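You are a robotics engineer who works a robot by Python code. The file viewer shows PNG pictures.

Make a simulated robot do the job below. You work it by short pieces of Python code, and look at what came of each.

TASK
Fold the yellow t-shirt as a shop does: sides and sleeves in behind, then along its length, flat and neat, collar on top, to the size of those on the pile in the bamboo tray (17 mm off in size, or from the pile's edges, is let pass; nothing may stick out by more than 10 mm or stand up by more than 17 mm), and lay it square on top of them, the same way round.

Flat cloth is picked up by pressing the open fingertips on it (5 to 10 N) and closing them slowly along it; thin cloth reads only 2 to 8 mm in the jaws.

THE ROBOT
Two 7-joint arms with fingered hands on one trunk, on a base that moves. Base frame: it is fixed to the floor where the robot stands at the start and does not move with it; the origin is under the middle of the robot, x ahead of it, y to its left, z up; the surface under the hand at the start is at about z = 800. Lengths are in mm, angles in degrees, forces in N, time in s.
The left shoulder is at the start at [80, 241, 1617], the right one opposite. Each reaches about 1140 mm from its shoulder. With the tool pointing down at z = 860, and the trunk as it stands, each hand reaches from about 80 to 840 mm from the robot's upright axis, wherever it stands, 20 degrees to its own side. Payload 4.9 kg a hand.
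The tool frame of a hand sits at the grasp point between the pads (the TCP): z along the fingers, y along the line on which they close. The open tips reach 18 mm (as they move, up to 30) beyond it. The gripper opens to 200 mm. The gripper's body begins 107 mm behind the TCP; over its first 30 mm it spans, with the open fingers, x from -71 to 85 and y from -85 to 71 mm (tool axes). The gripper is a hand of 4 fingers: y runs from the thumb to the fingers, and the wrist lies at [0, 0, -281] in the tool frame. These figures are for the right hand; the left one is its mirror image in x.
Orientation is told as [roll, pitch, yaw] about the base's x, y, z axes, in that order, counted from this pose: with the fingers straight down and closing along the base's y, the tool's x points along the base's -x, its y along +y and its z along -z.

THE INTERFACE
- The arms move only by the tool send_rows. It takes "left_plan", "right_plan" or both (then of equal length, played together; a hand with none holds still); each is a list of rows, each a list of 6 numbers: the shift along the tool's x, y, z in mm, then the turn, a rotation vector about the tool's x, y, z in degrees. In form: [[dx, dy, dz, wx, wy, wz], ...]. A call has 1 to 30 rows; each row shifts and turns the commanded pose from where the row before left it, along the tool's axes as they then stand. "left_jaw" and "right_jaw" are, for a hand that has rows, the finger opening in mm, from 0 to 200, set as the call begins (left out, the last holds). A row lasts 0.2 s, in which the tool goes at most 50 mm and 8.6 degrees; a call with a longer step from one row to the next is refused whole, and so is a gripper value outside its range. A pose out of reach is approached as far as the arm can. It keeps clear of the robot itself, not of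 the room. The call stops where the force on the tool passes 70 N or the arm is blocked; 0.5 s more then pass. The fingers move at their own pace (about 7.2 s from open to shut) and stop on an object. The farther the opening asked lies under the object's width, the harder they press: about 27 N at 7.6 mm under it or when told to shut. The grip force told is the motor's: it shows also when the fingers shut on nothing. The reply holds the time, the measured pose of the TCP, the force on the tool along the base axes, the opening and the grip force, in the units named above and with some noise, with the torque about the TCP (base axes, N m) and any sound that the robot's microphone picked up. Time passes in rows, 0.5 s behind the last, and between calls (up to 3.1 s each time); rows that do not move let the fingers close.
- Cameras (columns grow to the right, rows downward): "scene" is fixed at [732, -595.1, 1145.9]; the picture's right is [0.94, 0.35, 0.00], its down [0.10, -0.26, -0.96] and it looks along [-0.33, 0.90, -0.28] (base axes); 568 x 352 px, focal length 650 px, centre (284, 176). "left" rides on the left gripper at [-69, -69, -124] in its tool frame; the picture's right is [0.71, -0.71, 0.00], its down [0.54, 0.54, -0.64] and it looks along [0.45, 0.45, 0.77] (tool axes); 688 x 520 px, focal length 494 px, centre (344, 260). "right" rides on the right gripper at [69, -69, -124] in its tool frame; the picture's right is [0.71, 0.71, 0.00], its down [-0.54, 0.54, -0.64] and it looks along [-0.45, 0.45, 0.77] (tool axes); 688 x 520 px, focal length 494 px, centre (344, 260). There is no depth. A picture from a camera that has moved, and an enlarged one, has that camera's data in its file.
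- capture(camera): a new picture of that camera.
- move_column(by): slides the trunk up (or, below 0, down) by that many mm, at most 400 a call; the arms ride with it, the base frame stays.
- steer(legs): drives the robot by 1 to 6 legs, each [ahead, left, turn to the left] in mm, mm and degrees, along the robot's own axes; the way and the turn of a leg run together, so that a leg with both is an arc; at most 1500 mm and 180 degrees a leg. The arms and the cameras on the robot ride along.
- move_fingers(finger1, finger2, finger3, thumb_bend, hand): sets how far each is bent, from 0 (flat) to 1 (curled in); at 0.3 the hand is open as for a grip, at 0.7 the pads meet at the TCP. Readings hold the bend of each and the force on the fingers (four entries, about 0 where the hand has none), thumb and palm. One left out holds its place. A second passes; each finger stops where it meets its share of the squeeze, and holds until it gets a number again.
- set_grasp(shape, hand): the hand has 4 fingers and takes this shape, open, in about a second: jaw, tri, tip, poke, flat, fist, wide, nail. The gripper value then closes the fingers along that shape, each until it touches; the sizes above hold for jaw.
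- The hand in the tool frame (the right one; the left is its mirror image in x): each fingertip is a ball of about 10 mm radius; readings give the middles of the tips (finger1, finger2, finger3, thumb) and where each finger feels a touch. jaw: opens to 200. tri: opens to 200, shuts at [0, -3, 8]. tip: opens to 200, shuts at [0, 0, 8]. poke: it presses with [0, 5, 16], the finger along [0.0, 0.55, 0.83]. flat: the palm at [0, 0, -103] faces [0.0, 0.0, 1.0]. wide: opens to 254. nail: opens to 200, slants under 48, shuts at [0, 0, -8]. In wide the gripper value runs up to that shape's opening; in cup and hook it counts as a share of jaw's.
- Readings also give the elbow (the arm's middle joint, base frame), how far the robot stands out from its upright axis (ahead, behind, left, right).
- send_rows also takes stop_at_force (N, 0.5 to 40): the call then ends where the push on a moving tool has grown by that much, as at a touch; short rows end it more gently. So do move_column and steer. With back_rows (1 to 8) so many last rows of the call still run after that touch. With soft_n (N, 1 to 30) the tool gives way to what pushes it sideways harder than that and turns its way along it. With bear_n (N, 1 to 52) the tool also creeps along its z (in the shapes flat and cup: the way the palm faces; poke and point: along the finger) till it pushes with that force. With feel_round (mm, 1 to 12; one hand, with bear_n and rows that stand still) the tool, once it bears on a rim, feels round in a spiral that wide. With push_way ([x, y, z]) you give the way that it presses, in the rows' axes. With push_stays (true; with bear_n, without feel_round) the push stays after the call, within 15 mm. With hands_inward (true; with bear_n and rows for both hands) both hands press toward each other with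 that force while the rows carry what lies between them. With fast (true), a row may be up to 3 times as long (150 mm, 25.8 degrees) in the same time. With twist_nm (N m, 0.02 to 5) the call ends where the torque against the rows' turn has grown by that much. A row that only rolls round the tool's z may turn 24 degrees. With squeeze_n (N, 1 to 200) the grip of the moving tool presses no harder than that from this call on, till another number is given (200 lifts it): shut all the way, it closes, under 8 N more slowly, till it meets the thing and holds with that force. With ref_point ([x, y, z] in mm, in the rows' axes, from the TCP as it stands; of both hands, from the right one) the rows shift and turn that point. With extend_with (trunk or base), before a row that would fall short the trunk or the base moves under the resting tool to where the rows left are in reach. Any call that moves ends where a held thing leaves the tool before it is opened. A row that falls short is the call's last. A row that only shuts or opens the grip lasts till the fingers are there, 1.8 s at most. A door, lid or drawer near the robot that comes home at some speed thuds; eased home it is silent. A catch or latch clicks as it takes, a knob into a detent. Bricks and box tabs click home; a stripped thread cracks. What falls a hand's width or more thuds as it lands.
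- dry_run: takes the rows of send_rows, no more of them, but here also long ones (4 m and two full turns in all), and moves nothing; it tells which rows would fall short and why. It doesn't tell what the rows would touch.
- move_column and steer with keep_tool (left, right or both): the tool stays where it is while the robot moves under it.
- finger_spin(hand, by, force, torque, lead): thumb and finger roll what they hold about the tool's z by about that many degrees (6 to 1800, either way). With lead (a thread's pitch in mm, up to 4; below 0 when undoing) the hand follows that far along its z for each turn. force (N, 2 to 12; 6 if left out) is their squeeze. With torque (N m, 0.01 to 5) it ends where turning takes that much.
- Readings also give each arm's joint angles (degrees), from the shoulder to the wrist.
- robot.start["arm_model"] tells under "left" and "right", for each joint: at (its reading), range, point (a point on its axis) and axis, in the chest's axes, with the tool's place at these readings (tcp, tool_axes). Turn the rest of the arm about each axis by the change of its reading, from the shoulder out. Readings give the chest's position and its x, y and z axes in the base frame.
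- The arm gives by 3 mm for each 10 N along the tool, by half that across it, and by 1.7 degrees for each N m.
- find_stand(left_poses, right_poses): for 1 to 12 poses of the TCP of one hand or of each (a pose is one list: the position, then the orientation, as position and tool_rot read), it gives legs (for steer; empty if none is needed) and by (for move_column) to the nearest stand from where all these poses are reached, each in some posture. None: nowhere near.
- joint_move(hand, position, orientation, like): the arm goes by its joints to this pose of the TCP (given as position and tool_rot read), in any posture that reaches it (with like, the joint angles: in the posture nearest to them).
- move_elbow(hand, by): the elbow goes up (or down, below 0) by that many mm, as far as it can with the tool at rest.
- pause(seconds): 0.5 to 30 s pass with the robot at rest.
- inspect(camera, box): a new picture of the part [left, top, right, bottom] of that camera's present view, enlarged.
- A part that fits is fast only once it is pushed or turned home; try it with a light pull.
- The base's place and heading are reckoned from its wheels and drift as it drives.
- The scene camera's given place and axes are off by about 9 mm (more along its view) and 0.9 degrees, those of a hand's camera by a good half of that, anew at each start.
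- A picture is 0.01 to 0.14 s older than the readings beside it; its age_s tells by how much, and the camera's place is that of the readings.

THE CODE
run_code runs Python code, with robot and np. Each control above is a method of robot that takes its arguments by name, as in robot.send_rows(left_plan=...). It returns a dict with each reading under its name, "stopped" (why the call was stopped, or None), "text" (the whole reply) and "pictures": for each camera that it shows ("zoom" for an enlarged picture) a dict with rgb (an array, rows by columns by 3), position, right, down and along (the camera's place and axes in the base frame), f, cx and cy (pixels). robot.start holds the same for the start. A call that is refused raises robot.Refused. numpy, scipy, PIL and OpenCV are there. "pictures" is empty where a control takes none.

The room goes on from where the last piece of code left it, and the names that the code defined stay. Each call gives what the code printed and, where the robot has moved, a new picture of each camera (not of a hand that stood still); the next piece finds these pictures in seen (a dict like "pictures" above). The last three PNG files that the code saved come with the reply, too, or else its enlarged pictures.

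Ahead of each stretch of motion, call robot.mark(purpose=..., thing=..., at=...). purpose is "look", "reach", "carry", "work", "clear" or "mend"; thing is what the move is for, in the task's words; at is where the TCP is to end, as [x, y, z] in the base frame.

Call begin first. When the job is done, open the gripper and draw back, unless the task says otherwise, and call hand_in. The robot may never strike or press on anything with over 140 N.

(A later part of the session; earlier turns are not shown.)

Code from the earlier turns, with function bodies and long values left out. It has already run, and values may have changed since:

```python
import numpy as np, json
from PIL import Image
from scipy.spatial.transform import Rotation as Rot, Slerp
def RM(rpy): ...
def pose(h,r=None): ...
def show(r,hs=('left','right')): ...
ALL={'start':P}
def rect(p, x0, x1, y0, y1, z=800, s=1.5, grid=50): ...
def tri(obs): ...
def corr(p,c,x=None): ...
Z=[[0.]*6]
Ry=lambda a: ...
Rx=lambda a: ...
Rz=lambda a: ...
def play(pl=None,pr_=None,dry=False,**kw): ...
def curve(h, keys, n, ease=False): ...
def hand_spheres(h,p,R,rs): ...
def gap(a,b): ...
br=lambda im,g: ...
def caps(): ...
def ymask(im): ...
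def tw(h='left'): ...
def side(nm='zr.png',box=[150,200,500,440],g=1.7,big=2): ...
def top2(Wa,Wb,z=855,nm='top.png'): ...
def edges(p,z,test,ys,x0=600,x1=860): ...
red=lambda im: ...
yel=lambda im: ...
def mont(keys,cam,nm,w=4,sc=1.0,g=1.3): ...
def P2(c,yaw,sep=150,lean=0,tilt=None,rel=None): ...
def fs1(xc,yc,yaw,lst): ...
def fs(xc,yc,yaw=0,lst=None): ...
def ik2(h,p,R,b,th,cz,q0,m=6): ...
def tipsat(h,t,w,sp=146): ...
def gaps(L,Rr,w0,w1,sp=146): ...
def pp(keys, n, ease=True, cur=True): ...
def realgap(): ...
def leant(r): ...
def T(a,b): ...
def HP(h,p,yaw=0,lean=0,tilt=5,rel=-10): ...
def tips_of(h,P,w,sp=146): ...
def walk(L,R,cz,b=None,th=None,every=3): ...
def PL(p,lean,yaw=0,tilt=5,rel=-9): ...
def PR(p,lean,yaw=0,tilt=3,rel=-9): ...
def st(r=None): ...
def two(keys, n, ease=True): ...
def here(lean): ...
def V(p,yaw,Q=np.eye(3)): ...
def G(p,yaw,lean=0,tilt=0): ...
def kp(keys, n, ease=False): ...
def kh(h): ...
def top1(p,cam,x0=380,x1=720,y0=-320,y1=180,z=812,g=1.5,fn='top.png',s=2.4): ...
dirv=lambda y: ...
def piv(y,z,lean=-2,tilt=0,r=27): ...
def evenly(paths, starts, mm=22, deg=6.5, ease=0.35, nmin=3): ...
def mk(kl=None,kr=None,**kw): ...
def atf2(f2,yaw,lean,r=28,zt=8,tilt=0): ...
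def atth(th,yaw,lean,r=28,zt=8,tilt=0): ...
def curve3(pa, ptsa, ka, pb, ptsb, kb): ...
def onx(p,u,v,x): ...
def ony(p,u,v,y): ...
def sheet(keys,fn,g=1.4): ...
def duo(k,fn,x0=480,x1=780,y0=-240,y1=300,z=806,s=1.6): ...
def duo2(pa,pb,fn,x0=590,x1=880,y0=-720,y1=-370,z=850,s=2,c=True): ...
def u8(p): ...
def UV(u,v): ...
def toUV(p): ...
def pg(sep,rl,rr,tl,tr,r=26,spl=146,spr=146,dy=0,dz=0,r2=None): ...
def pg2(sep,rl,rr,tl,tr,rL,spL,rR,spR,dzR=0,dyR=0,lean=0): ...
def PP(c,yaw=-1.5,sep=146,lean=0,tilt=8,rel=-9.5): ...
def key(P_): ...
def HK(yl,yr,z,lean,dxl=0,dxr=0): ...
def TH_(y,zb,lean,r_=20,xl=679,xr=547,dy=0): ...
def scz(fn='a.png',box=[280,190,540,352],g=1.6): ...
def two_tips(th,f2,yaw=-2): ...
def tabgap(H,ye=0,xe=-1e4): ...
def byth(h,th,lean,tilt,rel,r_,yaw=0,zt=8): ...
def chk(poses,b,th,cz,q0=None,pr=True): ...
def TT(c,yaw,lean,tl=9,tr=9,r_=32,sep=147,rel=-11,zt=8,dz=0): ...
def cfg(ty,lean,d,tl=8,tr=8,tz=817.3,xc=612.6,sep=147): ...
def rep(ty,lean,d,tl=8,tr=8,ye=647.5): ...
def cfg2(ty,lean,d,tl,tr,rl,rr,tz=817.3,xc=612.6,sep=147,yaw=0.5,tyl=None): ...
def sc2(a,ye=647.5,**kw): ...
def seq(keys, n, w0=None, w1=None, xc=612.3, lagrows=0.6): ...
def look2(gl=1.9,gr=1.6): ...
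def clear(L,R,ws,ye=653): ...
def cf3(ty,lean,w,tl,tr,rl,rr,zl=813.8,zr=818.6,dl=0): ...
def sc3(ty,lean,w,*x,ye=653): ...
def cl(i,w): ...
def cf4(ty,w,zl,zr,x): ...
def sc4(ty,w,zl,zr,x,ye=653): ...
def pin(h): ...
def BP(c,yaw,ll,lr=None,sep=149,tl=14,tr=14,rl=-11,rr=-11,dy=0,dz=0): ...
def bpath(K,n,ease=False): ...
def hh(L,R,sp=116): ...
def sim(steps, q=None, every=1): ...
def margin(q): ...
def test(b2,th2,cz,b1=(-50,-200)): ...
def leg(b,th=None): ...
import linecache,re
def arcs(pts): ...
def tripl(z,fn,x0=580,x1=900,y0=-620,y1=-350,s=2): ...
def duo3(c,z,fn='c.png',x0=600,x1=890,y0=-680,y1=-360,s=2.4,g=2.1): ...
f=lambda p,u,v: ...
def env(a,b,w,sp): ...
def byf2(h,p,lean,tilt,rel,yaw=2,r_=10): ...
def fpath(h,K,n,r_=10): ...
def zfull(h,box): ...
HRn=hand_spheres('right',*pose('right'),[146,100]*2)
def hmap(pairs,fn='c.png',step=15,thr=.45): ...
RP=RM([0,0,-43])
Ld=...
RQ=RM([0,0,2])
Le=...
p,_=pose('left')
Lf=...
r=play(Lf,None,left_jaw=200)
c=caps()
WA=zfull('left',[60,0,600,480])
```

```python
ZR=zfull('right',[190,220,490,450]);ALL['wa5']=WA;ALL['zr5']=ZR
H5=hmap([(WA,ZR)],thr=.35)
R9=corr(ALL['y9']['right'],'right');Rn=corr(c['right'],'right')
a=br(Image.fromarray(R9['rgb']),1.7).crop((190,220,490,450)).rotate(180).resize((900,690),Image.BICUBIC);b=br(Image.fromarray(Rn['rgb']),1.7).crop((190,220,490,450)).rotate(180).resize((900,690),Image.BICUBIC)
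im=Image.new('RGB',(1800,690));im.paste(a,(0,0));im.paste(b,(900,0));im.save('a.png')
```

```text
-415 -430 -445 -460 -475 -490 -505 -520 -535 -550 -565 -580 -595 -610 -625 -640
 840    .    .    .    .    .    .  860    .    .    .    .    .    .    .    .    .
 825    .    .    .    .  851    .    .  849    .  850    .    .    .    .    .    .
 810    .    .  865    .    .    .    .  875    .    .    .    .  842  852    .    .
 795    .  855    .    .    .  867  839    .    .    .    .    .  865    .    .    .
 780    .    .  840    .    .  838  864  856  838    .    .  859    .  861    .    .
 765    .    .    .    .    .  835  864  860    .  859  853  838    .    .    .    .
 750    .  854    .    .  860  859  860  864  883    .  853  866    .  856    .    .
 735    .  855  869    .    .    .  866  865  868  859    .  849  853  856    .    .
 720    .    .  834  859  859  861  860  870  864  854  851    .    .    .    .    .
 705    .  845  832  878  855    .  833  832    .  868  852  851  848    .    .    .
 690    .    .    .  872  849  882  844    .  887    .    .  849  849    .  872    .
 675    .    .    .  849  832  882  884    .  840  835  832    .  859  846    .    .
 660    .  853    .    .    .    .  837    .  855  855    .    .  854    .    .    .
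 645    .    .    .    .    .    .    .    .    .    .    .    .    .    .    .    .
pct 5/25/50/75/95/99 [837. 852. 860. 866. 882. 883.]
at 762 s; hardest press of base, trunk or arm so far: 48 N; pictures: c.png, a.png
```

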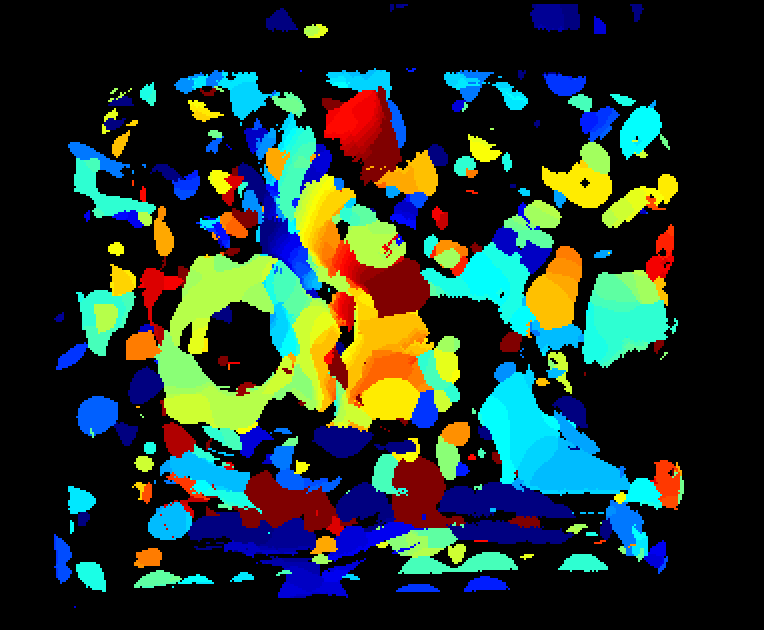

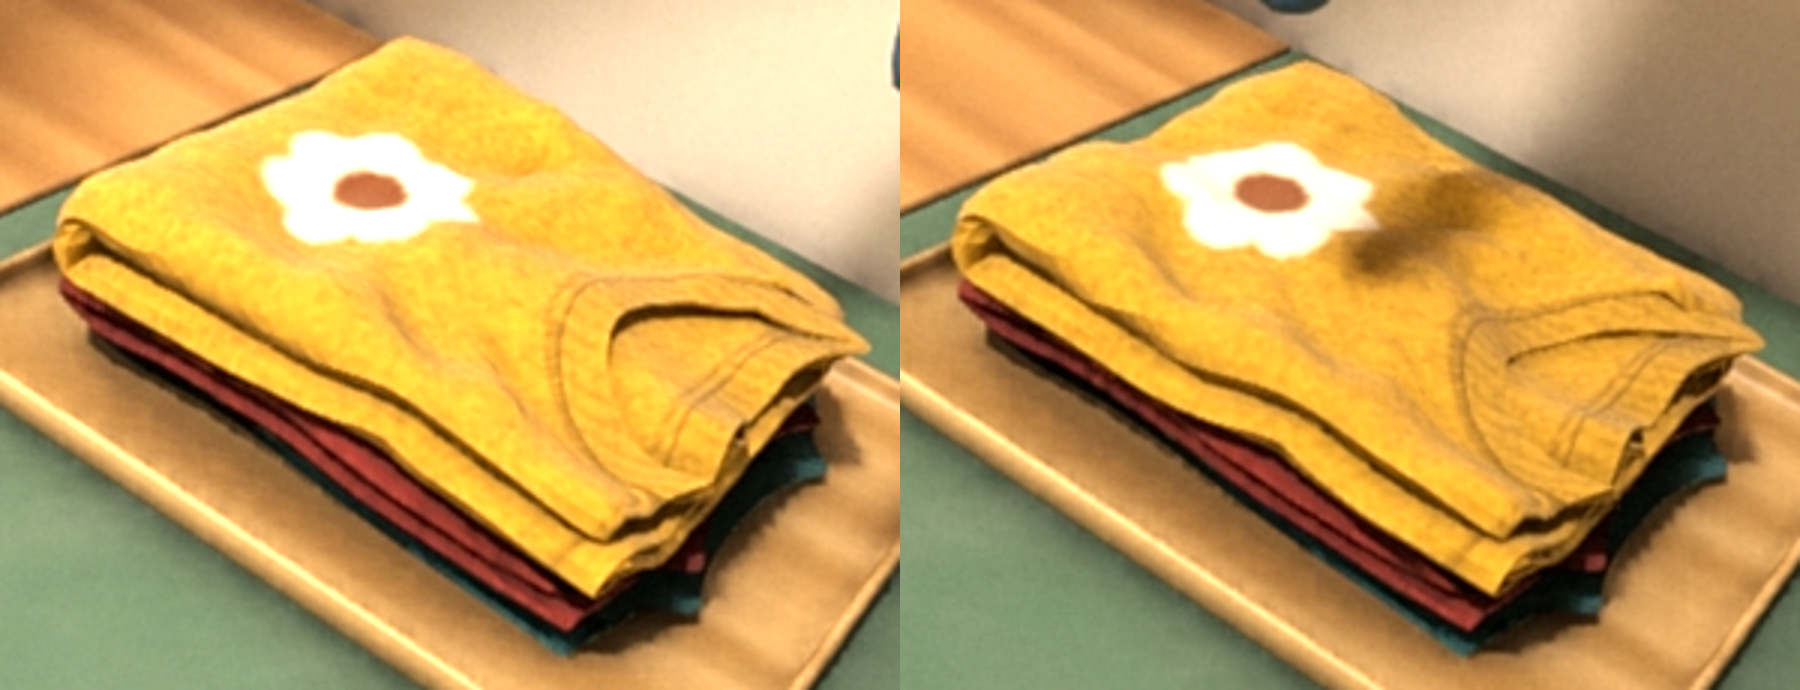

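```python
Lg=curve('left',[(np.array([690,-535,1010.]),Rx(-22)@RM([0,0,-38]))],7,True)
print([round(float(gap(hand_spheres('left',*l,[110]*4),HRn))) for l in Lg])
robot.mark(purpose='clear',thing='folded yellow t-shirt',at=[690,-535,1010])
r=play(Lg,None);print(leant(r),r['left_elbow'])
WB=zfull('left',[40,0,520,420]);ALL['wb5']=WB;print(WB['position'])
H5=hmap([(WA,WB)])
br(rect(WB,620,870,-670,-390,z=858,s=3.2,grid=20),1.8).save('a.png')
```

```text
[92, 81, 67, 55, 46, 43, 42]
t 763.5 stopped None
left pos [691.0, -535.0, 1009.6] rot [-17.6, -13.3, -36.1] F [-0.3, -1.8, -0.5] w 199.9 gf 0.0 ff [0.0, 0.0, 0.1, 0.0, 0.0, 0.0] 
   tips [[-110.0, -0.6, 8.0], [-0.3, 109.6, 7.4], [109.3, -0.5, 8.8], [0.2, -110.1, 8.6]] q [94.8, 77.0, -81.9, 115.7, 90.0, -82.4, 118.6]
right pos [465.3, -661.8, 989.3] rot [-3.8, -13.1, -7.8] F [0.5, 1.7, -0.6] w 179.3 gf 0.1 ff [0.0, 0.0, 0.0, 0.0, 0.0, 0.0] 
   tips [[145.9, 0.1, -12.8], [-0.4, 100.0, 8.4], [-146.4, 0.2, -13.1], [0.4, -99.9, 8.2]] q [-4.4, 94.9, -96.6, 103.7, 79.2, -81.2, -19.5]
[] [486.0, -75.0, 1188.0]
[ 701.67996528 -578.12213047 1160.57874052]
     -415 -430 -445 -460 -475 -490 -505 -520 -535 -550 -565 -580 -595 -610 -625 -640
 840    .    .    .    .    .    .    .    .    .    .    .    .    .    .    .    .
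 825    .    .    .    .  844  857    .  857  860  832  853    .  846  852    .    .
 810    .    .  865  866  862  857  856  862  863  863  862  861  861  862    .    .
 795    .  862  866  864  860  858  860  867  866  865  863  862  865  865    .    .
 780    .  861  861  861  859  859  863    .  860  860  858  858  861  861    .    .
 765    .  855  857  858    .  860  861  859  860  857  852  852  852  855    .    .
 750    .  851  853  858  863  862    .    .  861  857  851  848  846  850    .    .
 735    .  850    .    .    .    .    .    .  864  861  856  848  847  850  851    .
 720    .  857  859  861  863    .  863  864  863  861  857  854  850  855  847    .
 705    .  860  861    .  857    .  857  859  859  858  856  854  852  851  851    .
 690    .  860  862  860  855  872  855  856  855  856  854  851  851  852  855    .
 675    .  862  863  861  860  855  854  858  860  858  858  855  855  853  853    .
 660    .  858  862  862  858  857  854  856    .    .  854  853  854    .  843    .
 645    .    .    .    .    .    .    .    .    .    .    .    .    .    .    .    .
pct 5/25/50/75/95/99 [850. 855. 858. 861. 865. 866.]
at 763 s; hardest press of base, trunk or arm so far: 48 N; pictures: scene, left, c.png, a.png
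```

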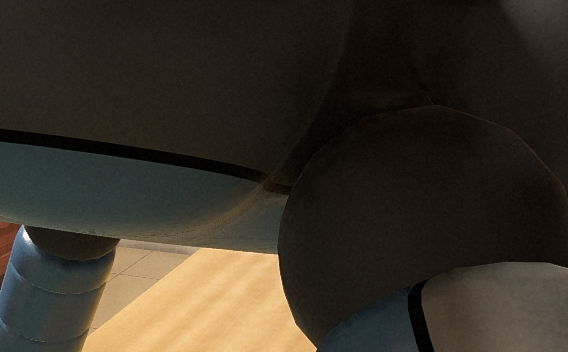

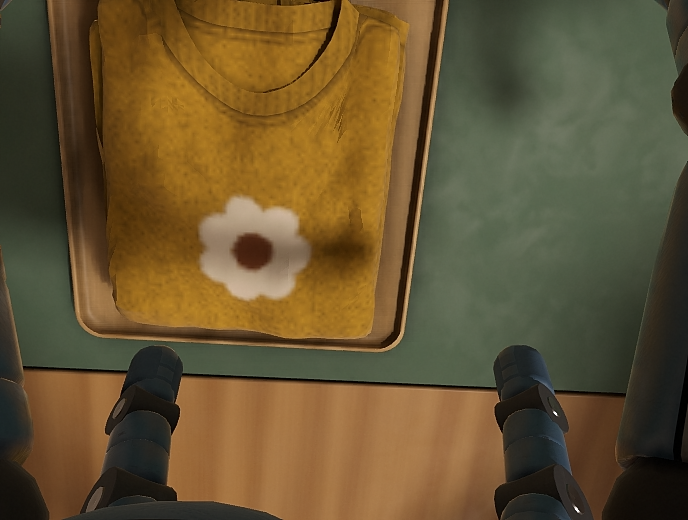

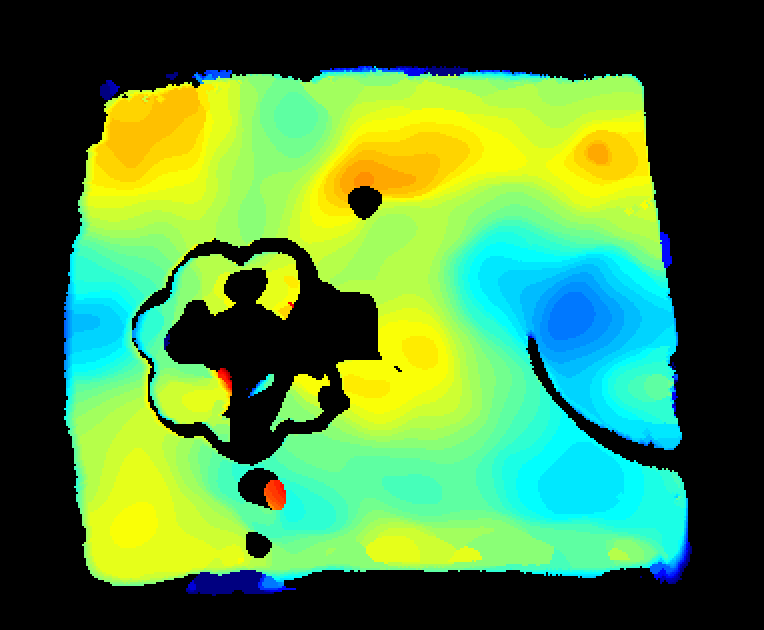

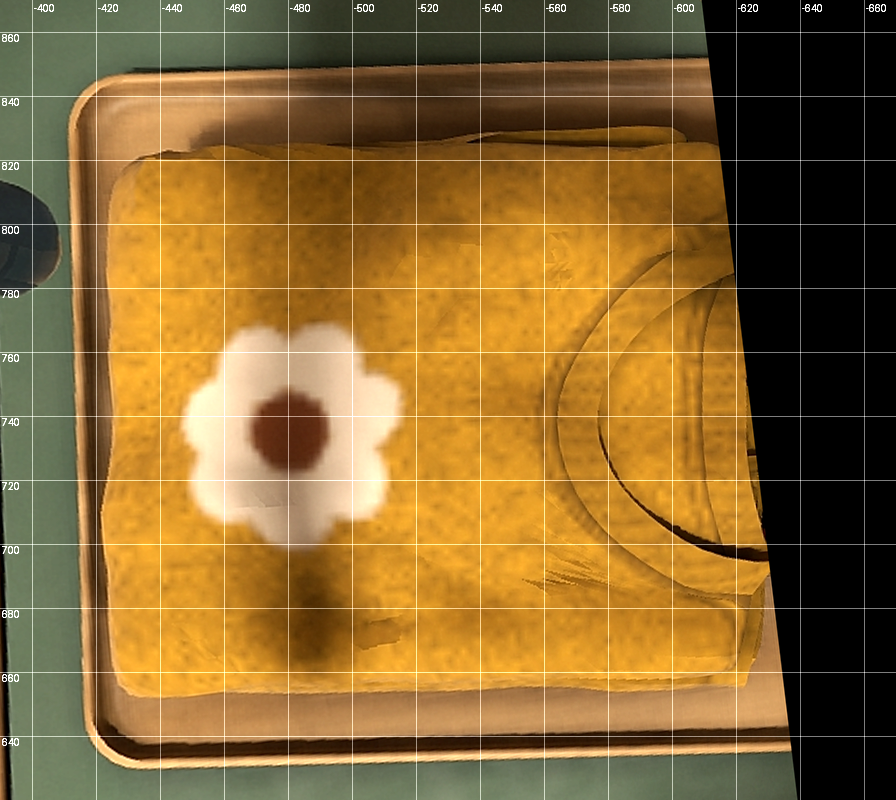

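```python
def redfrac(p):
    a=p['rgb'].astype(float);return ((a[...,0]>1.9*a[...,1])&(a[...,0]>1.9*a[...,2])&(a[...,0]>50)&(np.abs(a[...,1]-a[...,2])<.12*a[...,0])).mean()
o=[]
for k,v in ALL.items():
    vs=v if isinstance(v,dict) and 'rgb' not in v else {'?':v}
    for cc_,p in vs.items():
        try:
            X=np.array([730,-520,835.])-np.array(p['position']);z=X@np.array(p['along']);u=p['cx']+p['f']*(X@np.array(p['right']))/z;v_=p['cy']+p['f']*(X@np.array(p['down']))/z
            if z>0 and 0<u<p['rgb'].shape[1] and 0<v_<p['rgb'].shape[0]: o.append((k,cc_,np.round(p['position']).astype(int).tolist(),round(redfrac(p),3)))
        except Exception as e: pass
print(o)
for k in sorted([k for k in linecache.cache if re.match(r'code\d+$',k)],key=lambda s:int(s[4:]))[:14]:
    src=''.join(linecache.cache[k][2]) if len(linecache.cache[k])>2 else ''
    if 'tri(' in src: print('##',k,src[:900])
```

```text
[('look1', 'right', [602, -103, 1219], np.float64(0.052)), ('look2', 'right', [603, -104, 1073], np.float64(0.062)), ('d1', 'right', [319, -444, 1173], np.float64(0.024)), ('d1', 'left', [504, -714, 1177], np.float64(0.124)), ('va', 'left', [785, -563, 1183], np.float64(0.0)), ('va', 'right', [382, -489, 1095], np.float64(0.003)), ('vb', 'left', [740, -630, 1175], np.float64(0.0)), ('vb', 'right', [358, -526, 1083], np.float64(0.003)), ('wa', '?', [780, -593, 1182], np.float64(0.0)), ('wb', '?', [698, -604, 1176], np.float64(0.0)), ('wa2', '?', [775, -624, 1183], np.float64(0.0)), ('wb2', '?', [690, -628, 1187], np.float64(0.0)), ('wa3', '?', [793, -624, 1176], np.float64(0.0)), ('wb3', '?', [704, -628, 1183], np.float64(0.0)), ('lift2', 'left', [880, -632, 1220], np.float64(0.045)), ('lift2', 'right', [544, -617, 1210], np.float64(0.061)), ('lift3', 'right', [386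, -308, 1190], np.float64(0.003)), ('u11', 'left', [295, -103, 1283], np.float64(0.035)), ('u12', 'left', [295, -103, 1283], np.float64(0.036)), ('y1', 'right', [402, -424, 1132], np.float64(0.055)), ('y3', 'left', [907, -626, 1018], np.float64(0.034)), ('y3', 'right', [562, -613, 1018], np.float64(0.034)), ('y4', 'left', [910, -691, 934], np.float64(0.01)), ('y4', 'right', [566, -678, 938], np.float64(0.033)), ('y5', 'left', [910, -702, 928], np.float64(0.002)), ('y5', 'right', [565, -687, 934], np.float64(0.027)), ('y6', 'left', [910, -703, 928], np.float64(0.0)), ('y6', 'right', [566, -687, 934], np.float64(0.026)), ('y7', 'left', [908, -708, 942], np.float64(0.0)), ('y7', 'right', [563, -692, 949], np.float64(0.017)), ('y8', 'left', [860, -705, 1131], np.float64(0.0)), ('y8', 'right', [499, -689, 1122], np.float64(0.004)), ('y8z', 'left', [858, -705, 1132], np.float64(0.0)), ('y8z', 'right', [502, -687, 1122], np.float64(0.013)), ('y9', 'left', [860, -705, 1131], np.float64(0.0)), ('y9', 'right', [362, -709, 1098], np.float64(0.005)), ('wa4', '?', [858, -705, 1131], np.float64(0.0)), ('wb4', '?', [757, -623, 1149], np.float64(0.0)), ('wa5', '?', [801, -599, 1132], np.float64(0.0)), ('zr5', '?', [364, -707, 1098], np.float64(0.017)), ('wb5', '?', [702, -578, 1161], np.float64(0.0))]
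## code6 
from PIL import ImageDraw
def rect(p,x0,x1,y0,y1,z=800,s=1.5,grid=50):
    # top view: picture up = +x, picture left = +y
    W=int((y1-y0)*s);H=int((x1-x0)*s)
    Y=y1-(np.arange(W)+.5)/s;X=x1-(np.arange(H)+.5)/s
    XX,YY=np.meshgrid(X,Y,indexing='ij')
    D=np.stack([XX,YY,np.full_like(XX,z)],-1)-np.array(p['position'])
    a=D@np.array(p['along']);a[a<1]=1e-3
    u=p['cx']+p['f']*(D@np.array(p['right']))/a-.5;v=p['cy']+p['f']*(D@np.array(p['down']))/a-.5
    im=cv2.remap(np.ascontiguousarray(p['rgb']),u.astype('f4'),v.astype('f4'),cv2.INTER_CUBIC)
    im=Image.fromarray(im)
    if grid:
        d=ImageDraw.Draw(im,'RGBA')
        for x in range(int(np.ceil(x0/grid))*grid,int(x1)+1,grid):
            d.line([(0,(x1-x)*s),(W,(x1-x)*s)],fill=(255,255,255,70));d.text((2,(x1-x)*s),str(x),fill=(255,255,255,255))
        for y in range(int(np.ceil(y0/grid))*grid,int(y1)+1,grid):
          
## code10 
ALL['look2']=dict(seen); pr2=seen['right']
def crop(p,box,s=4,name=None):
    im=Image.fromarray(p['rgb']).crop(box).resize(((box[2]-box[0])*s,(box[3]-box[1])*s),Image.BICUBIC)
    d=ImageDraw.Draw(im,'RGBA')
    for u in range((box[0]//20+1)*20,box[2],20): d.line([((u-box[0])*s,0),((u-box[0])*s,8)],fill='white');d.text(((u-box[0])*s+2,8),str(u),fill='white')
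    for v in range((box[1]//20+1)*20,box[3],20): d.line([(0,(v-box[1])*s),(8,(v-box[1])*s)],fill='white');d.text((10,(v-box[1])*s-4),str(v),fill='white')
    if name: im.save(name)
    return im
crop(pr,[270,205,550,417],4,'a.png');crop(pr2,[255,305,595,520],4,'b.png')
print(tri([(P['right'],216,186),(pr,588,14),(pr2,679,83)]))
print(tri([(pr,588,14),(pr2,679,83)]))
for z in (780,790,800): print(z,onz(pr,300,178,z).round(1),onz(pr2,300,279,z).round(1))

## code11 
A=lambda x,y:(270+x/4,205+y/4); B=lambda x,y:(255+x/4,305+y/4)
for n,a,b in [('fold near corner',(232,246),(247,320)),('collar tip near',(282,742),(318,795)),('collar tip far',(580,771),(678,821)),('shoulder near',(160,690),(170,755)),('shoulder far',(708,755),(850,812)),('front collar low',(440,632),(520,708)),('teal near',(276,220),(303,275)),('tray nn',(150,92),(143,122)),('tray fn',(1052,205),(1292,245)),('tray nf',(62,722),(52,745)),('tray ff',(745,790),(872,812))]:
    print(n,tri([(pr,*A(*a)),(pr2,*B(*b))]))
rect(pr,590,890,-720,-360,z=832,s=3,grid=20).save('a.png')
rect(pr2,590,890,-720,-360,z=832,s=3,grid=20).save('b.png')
at 763 s; hardest press of base, trunk or arm so far: 48 N; pictures: none, as the robot has not moved
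```

```python
pa=corr(ALL['look1']['right'],'right');pb=corr(ALL['look2']['right'],'right')
A_=lambda x,y:(270+x/4,205+y/4); B_=lambda x,y:(255+x/4,305+y/4)
for n,a,b in [('fold near corner',(232,246),(247,320)),('collar tip near',(282,742),(318,795)),('collar tip far',(580,771),(678,821)),('shoulder near',(160,690),(170,755)),('shoulder far',(708,755),(850,812)),('front collar low',(440,632),(520,708)),('teal near',(276,220),(303,275)),('tray nn',(150,92),(143,122))]:
    print(n,tri([(pa,*A_(*a)),(pb,*B_(*b))]))
br(Image.fromarray(pb['rgb']),1.7).crop((240,300,600,520)).rotate(180).resize((1440,880),Image.BICUBIC).save('a.png')
pd=ALL['d1']['right'];br(Image.fromarray(pd['rgb']),1.7).rotate(180).resize((1376,1040),Image.BICUBIC).save('b.png')
```

```text
fold near corner (array([ 635.2, -434.7,  837.1]), [0.2, 0.2])
collar tip near (array([ 683. , -645.4,  834.9]), [0.2, 0.2])
collar tip far (array([ 782.6, -643. ,  834.5]), [0.2, 0.2])
shoulder near (array([ 640.1, -618.5,  840. ]), [0.0, 0.0])
shoulder far (array([ 820.4, -618.9,  839.4]), [1.8, 1.8])
front collar low (array([ 719.6, -568.2,  844.3]), [0.9, 0.9])
teal near (array([ 646. , -434. ,  825.3]), [0.3, 0.3])
tray nn (array([ 609.2, -408.7,  811.9]), [0.1, 0.1])
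at 763 s; hardest press of base, trunk or arm so far: 48 N; pictures: a.png, b.png
```

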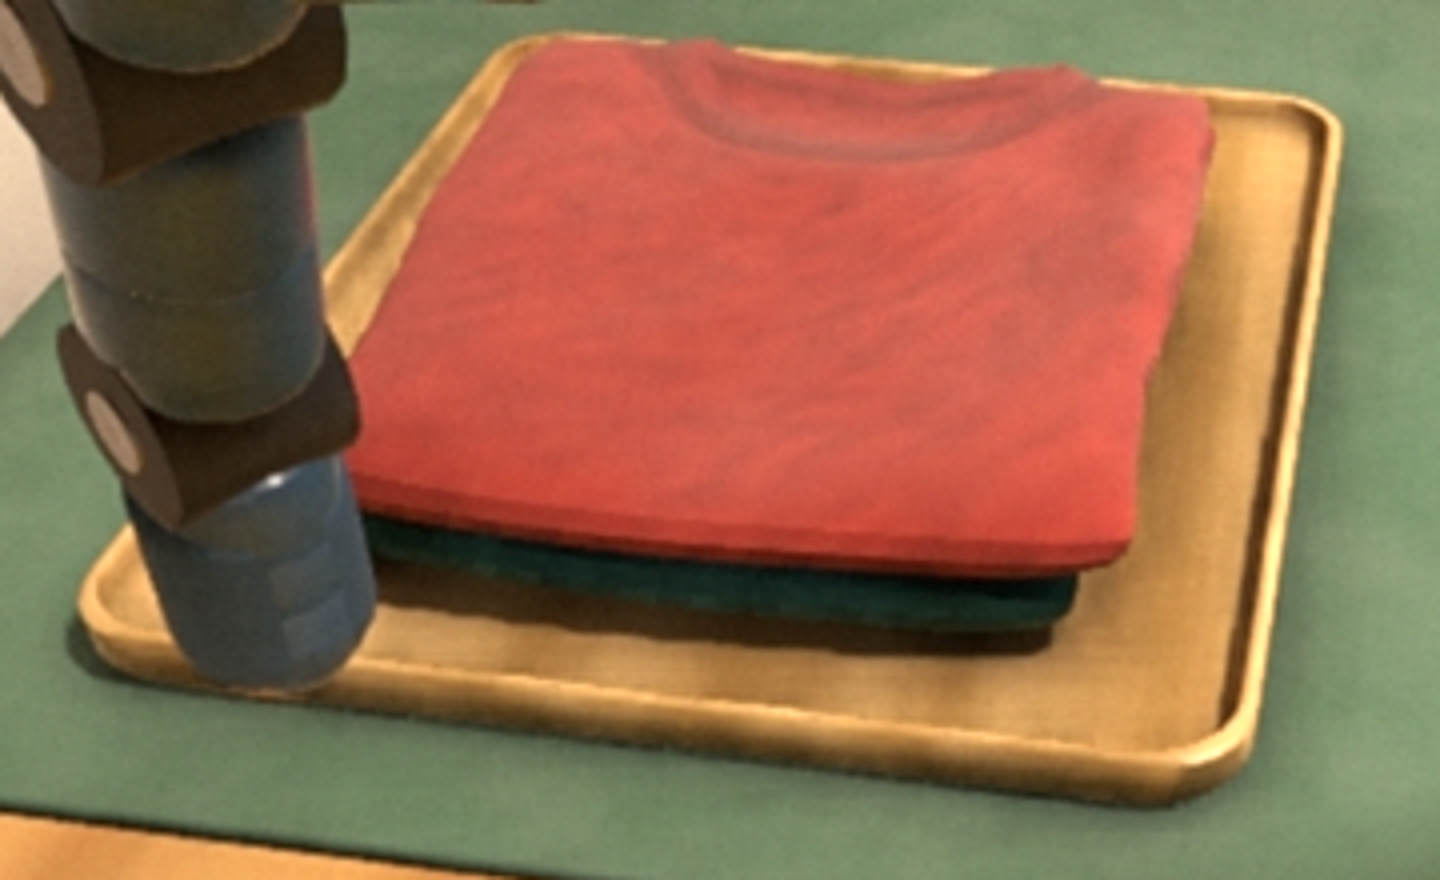

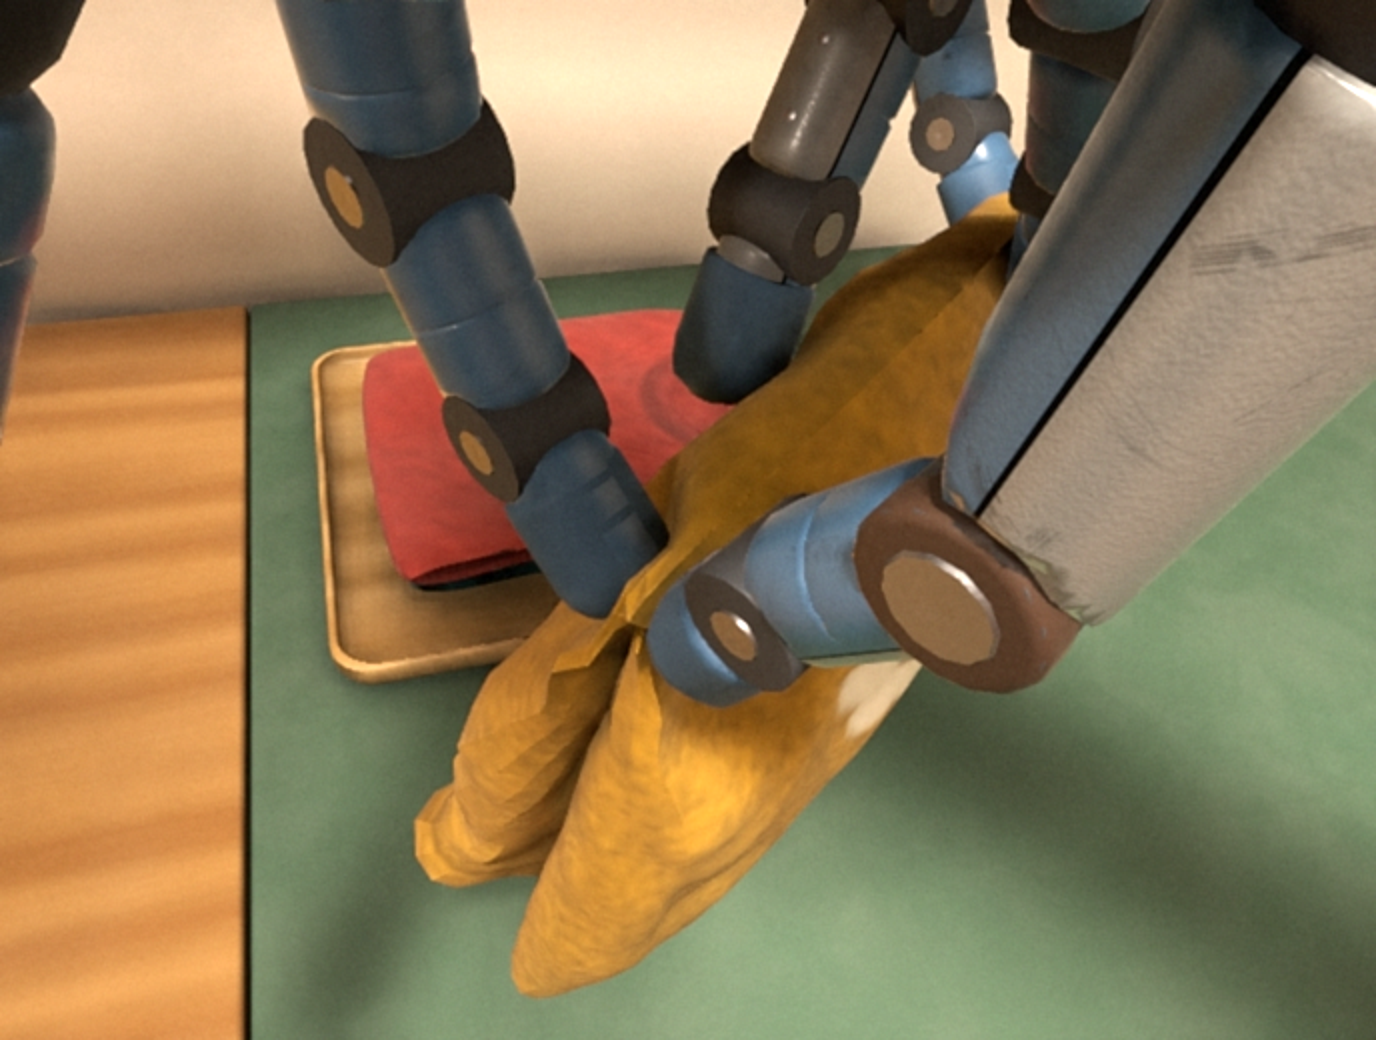

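```python
RT=Ry(5)@RM([0,0,-47])
def tips4(P_,r_): return np.round(np.array([[-r_,0,8],[0,r_,8],[r_,0,8],[0,-r_,8]])@P_[1].T+P_[0],0)
c3=np.array([766.3,-481.5,0]);print(tips4((c3+[0,0,858],RT),55))
Lh=curve('left',[(np.array([745,-497,945.]),Rx(-7)@Ry(3)@RM([0,0,-45])),(c3+[0,0,898],RT)],17,True)+[(c3+[0,0,z],RT) for z in (892.,886.,880.,874.,868.,863.,860.)]
robot.mark(purpose='work',thing='folded yellow t-shirt: pat it flat',at=[766,-481,857])
r=play(Lh,None,left_jaw=90);print(tw('left'),leant(r))
r=robot.send_rows(left_plan=Z*8,bear_n=12);show(r,('left',));print(tw('left'))
ZR=side('b.png',box=[160,190,520,470])
```

```text
[[ 803. -522.  847.]
 [ 806. -444.  847.]
 [ 728. -441.  853.]
 [ 726. -519.  854.]]
t 768.8 stopped None
left pos [765.9, -482.1, 860.8] rot [-3.7, 3.1, -47.2] F [0.0, 0.4, 5.4] w 88.4 gf 0.1 ff [0.0, 0.0, 0.0, 0.1, 0.0, 0.0] 
   tips [[-53.9, -0.2, 7.7], [0.1, 54.1, 7.9], [53.7, -0.9, 8.8], [-0.5, -54.9, 8.9]] q [83.2, 78.2, -95.6, 93.9, 81.9, -87.3, 101.9]
right pos [465.1, -661.8, 989.4] rot [-3.8, -13.1, -7.8] F [-0.9, 2.8, 0.4] w 179.3 gf 0.1 ff [0.1, 0.1, 0.0, 0.0, 0.0, 0.0] 
   tips [[145.9, 0.1, -12.8], [-0.4, 100.0, 8.4], [-146.4, 0.2, -13.1], [0.4, -99.9, 8.2]] q [-4.5, 94.9, -96.6, 103.8, 79.2, -81.3, -19.5]
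[[ 801.7 -521.8  850.2]
 [ 804.7 -445.2  849.4]
 [ 728.1 -443.4  855. ]
 [ 725.4 -519.9  855.4]] []
t 771.0 stopped None
left pos [765.7, -481.9, 855.3] rot [-3.5, 2.8, -47.2] F [-0.7, -1.1, 10.2] w 90.1 gf 0.1 ff [0.0, 0.0, 0.0, 0.1, 0.1, 0.1] 
   tips [[-54.5, 0.1, 8.3], [0.0, 55.3, 7.9], [55.5, -0.1, 8.0], [0.1, -55.3, 8.3]] q [83.3, 77.7, -95.9, 93.9, 81.1, -86.9, 101.9]
[[ 802.1 -521.8  844.4]
 [ 805.5 -444.3  844.1]
 [ 727.3 -441.3  850. ]
 [ 724.6 -519.5  850.4]]
at 771 s; hardest press of base, trunk or arm so far: 48 N; pictures: scene, left, b.png
```

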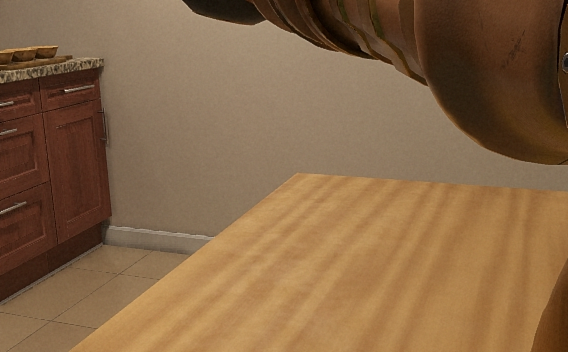

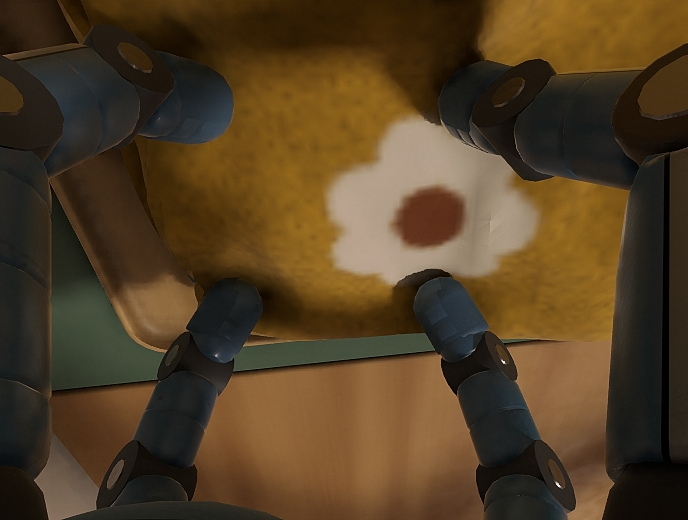

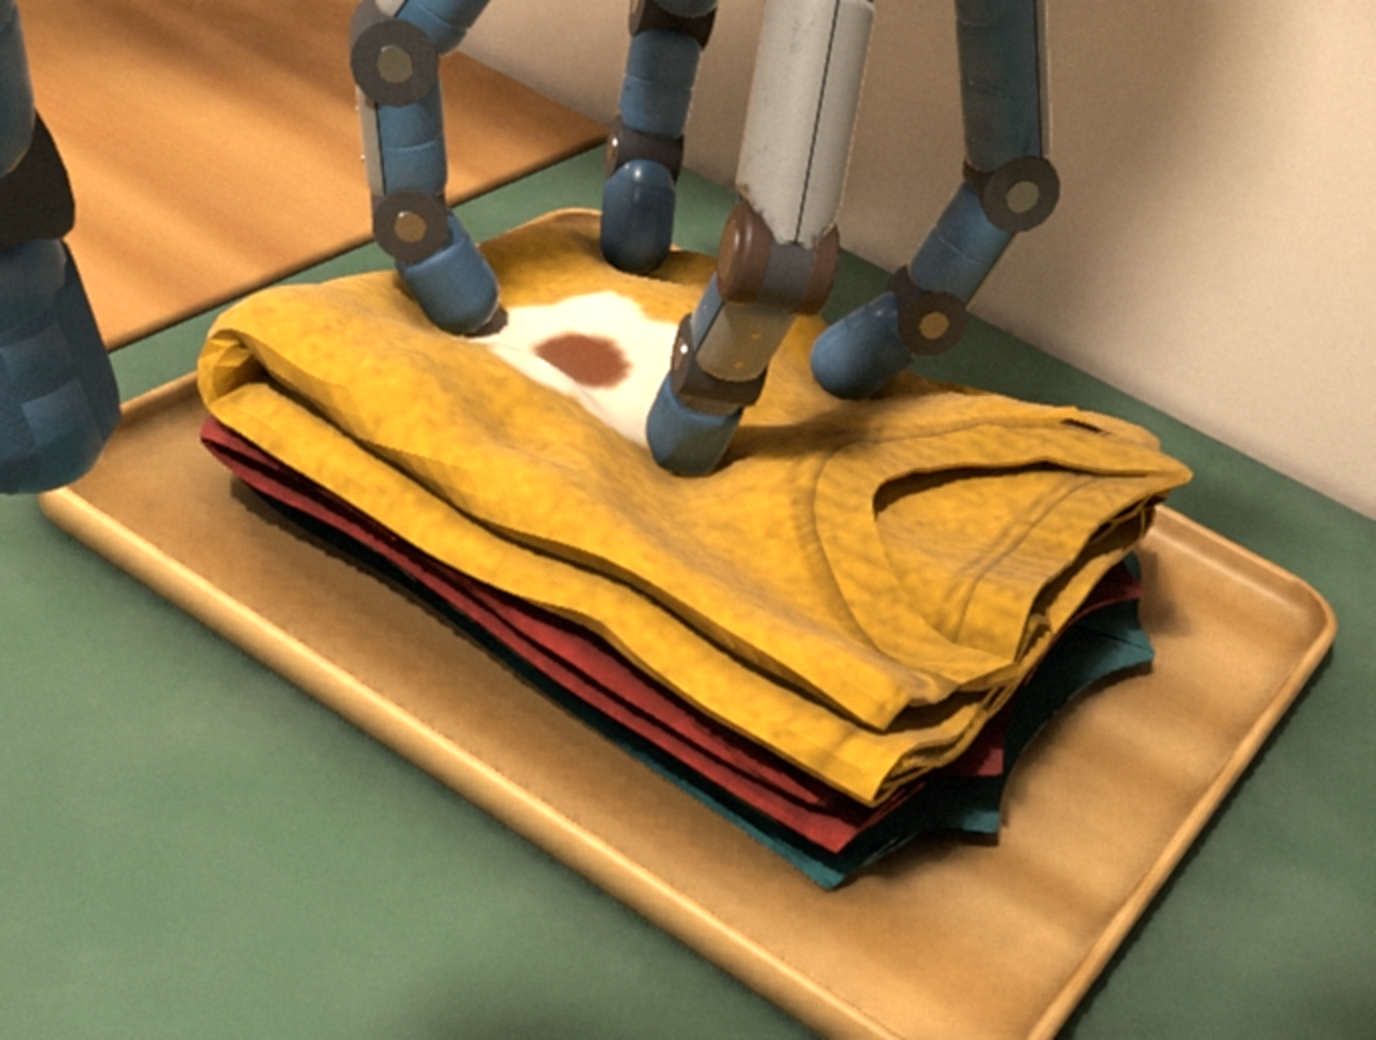

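```python
def hop(cn,Rn,zend,n=7):
    p,R=pose('left');cn=np.array(cn,float)
    up=[(p+[0,0,z],R) for z in (12,27)]
    sl=Slerp([0,1],Rot.from_matrix([R,Rn]));mid=[]
    for i in range(1,n+1):
        s=i/n;e=3*s*s-2*s**3;q=p+(np.r_[cn,0]-p)*e;q[2]=p[2]+27+(890-p[2]-27)*s+14*np.sin(np.pi*s)+6*min(1,3*s)*(1-s);mid.append((q,sl(e).as_matrix()))
    return up+mid+[(np.r_[cn,z],Rn) for z in np.linspace(890,zend,5)[1:]]
R4=Ry(8)@RM([0,0,-47]);Li=hop([761.8,-569],R4,863);print(tips4(Li[-1],55),[round(l[0][2]) for l in Li])
robot.mark(purpose='work',thing='folded yellow t-shirt: pat it flat',at=[762,-569,858])
r=play(Li,None);r=robot.send_rows(left_plan=Z*7,bear_n=9);show(r,('left',));print(tw('left'),leant(r))
ZR=side('a.png',box=[160,190,520,470])
```

```text
[[ 798. -609.  850.]
 [ 801. -531.  849.]
 [ 724. -529.  860.]
 [ 721. -607.  861.]] [867, 882, 892, 899, 903, 903, 900, 896, 890, 883, 876, 870, 863]
t 774.5 stopped None
left pos [762.4, -568.9, 860.6] rot [-5.9, 5.9, -47.3] F [-1.2, -1.0, 5.1] w 89.5 gf 0.1 ff [0.1, 0.0, 0.0, 0.0, 0.0, 0.1] 
   tips [[-54.1, 0.4, 8.0], [0.2, 53.7, 7.5], [53.7, 0.6, 8.2], [0.1, -55.3, 8.3]] q [72.4, 77.5, -93.9, 86.8, 84.7, -89.4, 105.4]
right pos [465.1, -661.8, 989.5] rot [-3.8, -13.1, -7.8] F [-2.3, 1.9, -0.1] w 179.3 gf 0.1 ff [0.0, 0.0, 0.1, 0.0, 0.1, 0.1] 
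   tips [[145.9, 0.1, -12.8], [-0.4, 100.0, 8.4], [-146.4, 0.2, -13.1], [0.4, -99.9, 8.2]] q [-4.5, 94.9, -96.6, 103.8, 79.2, -81.3, -19.4]
t 776.2 stopped None
left pos [761.3, -569.4, 857.3] rot [-5.7, 5.8, -47.3] F [-0.4, -1.6, 8.1] w 90.1 gf 0.1 ff [0.0, 0.0, 0.0, 0.1, 0.1, 0.1] 
   tips [[-55.4, 0.2, 9.0], [0.2, 53.7, 7.5], [55.4, 0.3, 7.4], [0.1, -55.3, 8.3]] q [72.4, 77.2, -94.1, 86.9, 84.2, -89.2, 105.6]
[[ 797.6 -609.7  842.8]
 [ 799.  -532.6  844.6]
 [ 723.1 -528.6  855.5]
 [ 720.  -607.   854.6]] []
at 776 s; hardest press of base, trunk or arm so far: 48 N; pictures: scene, left, a.png
```

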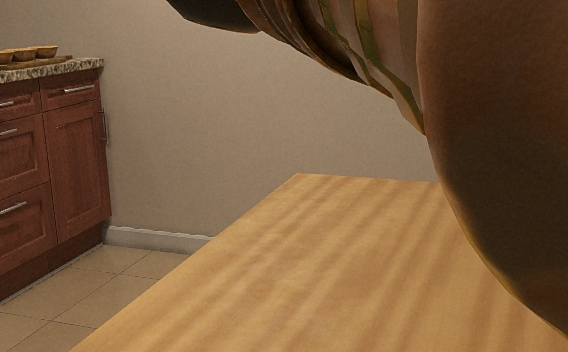

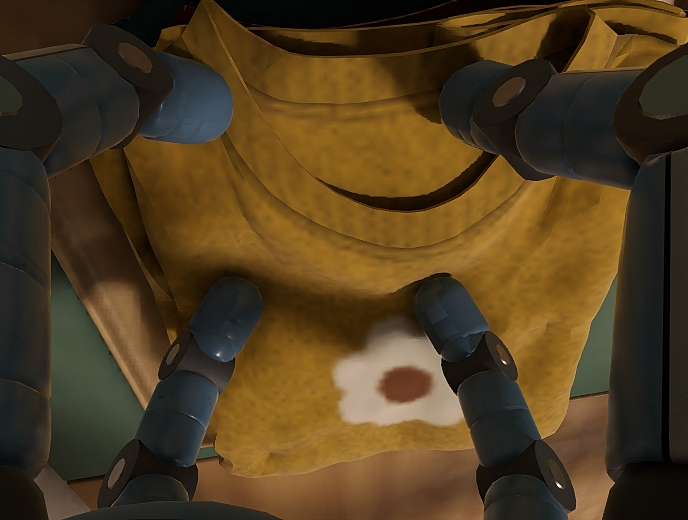

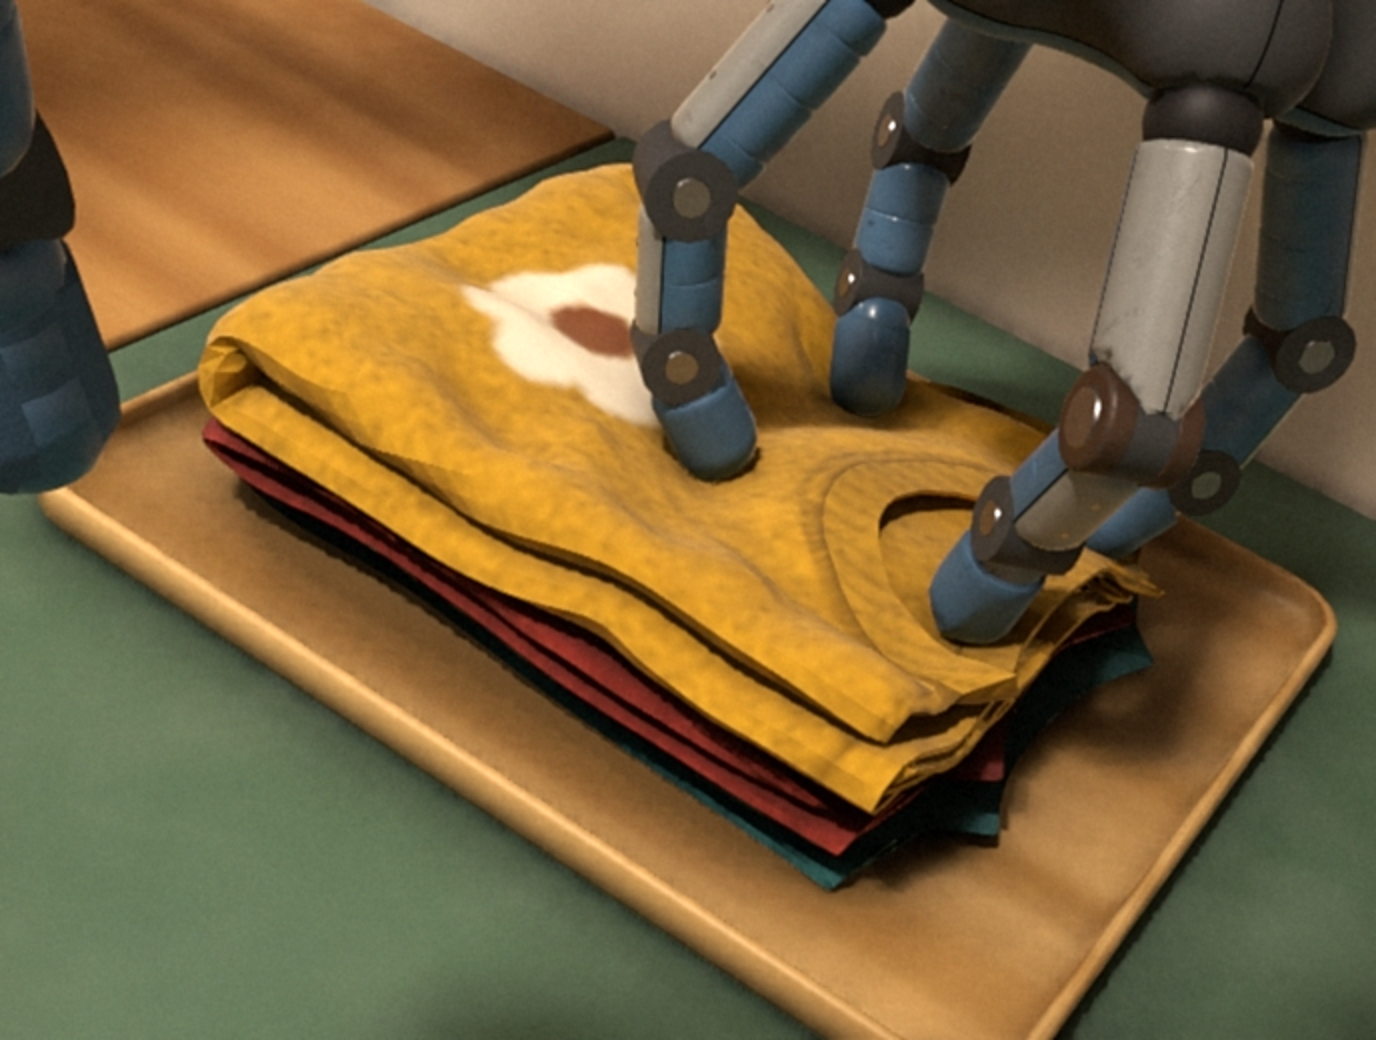

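```python
p,R=pose('left');r=play([(p+[0,0,z],R) for z in (10,24,36)],None)
R5=Rz(1.5)@Rx(-13)@RM([0,0,-45]);t5=np.array([740.2,-441.5,0]);off=R5@np.array([92/2,92/2,8.])   # middle between finger2 and finger3
P5=lambda z:(t5+[0,0,z]-off,R5);print(tips4(P5(850),92))
Lj=curve('left',[(np.array([750,-530,912.]),Rx(-7)@Ry(4)@RM([0,0,-45])),P5(884)],12,True)+[P5(z) for z in (877,870,863,857,852)]
print([int(tips4(l,min(92,55+2.8*(i+1)))[:,2].min()) for i,l in enumerate(Lj)],[round(float(gap(hand_spheres('left',*l,[92]*4),HRn))) for l in Lj])
robot.mark(purpose='work',thing='folded yellow t-shirt: pat it flat',at=[742,-503,868])
r=play(Lj,None,left_jaw=164);print(tw('left'))
r=robot.send_rows(left_plan=Z*9,bear_n=10);show(r,('left',));print(tw('left'),leant(r))
ZR=side('a.png',box=[160,190,520,470])
```

```text
t 777.2 stopped None
left pos [760.8, -568.1, 890.8] rot [-6.0, 6.0, -47.3] F [-0.3, -1.3, -0.2] w 90.3 gf 0.2 ff [0.1, 0.1, 0.0, 0.0, 0.0, 0.0] 
   tips [[-55.3, -0.4, 9.1], [0.1, 55.6, 8.6], [55.4, 0.3, 7.4], [0.1, -55.3, 8.3]] q [72.8, 78.8, -91.7, 88.3, 86.0, -91.9, 106.2]
right pos [465.2, -661.8, 989.6] rot [-3.8, -13.1, -7.8] F [-2.2, 1.9, -0.2] w 179.3 gf 0.1 ff [0.0, 0.1, 0.0, 0.0, 0.0, 0.0] 
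   tips [[145.9, 0.1, -12.8], [-0.4, 100.0, 8.4], [-146.4, 0.2, -13.1], [0.4, -99.9, 8.2]] q [-4.5, 94.9, -96.6, 103.8, 79.2, -81.3, -19.4]
[[ 809. -567.  879.]
 [ 805. -440.  850.]
 [ 675. -443.  850.]
 [ 678. -570.  879.]]
[880, 883, 886, 890, 893, 894, 894, 893, 891, 889, 886, 885, 877, 870, 863, 857, 852] [115, 114, 114, 114, 115, 118, 121, 124, 128, 131, 134, 136, 139, 140, 140, 140, 141]
t 780.9 stopped None
left pos [741.6, -503.3, 874.1] rot [-9.3, -9.2, -43.0] F [-1.0, -0.9, 1.4] w 162.8 gf 0.1 ff [0.0, 0.0, 0.0, 0.0, 0.0, 0.0] 
   tips [[-90.9, 0.1, 8.2], [0.1, 91.2, 7.5], [91.0, 0.2, 7.7], [0.2, -90.8, 7.9]] q [91.7, 72.9, -92.6, 104.4, 78.9, -80.2, 106.0]
right pos [465.2, -661.7, 989.4] rot [-3.8, -13.1, -7.8] F [-1.0, 1.5, -1.7] w 179.3 gf 0.1 ff [0.0, 0.1, 0.1, 0.0, 0.0, 0.0] 
   tips [[145.9, 0.1, -12.8], [-0.4, 100.0, 8.4], [-146.4, 0.2, -13.1], [0.4, -99.9, 8.2]] q [-4.5, 94.9, -96.6, 103.8, 79.2, -81.2, -19.5]
[[ 807.3 -566.3  880.6]
 [ 804.7 -440.7  852.2]
 [ 676.1 -443.6  852. ]
 [ 678.7 -568.9  880.9]]
t 783.3 stopped None
left pos [742.1, -505.7, 863.7] rot [-8.6, -8.9, -43.0] F [-0.4, -1.0, 7.3] w 163.6 gf 0.1 ff [0.0, 0.0, 0.1, 0.0, 0.1, 0.0] 
   tips [[-90.9, 0.1, 8.2], [0.1, 91.2, 7.5], [92.1, -0.2, 8.0], [-0.4, -91.8, 8.0]] q [91.1, 72.3, -93.2, 103.8, 77.6, -80.0, 106.3]
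[[ 807.9 -568.6  869.7]
 [ 805.1 -442.7  842.9]
 [ 675.5 -445.5  841.7]
 [ 679.  -572.6  869.5]] []
at 784 s; hardest press of base, trunk or arm so far: 48 N; pictures: scene, left, a.png
```

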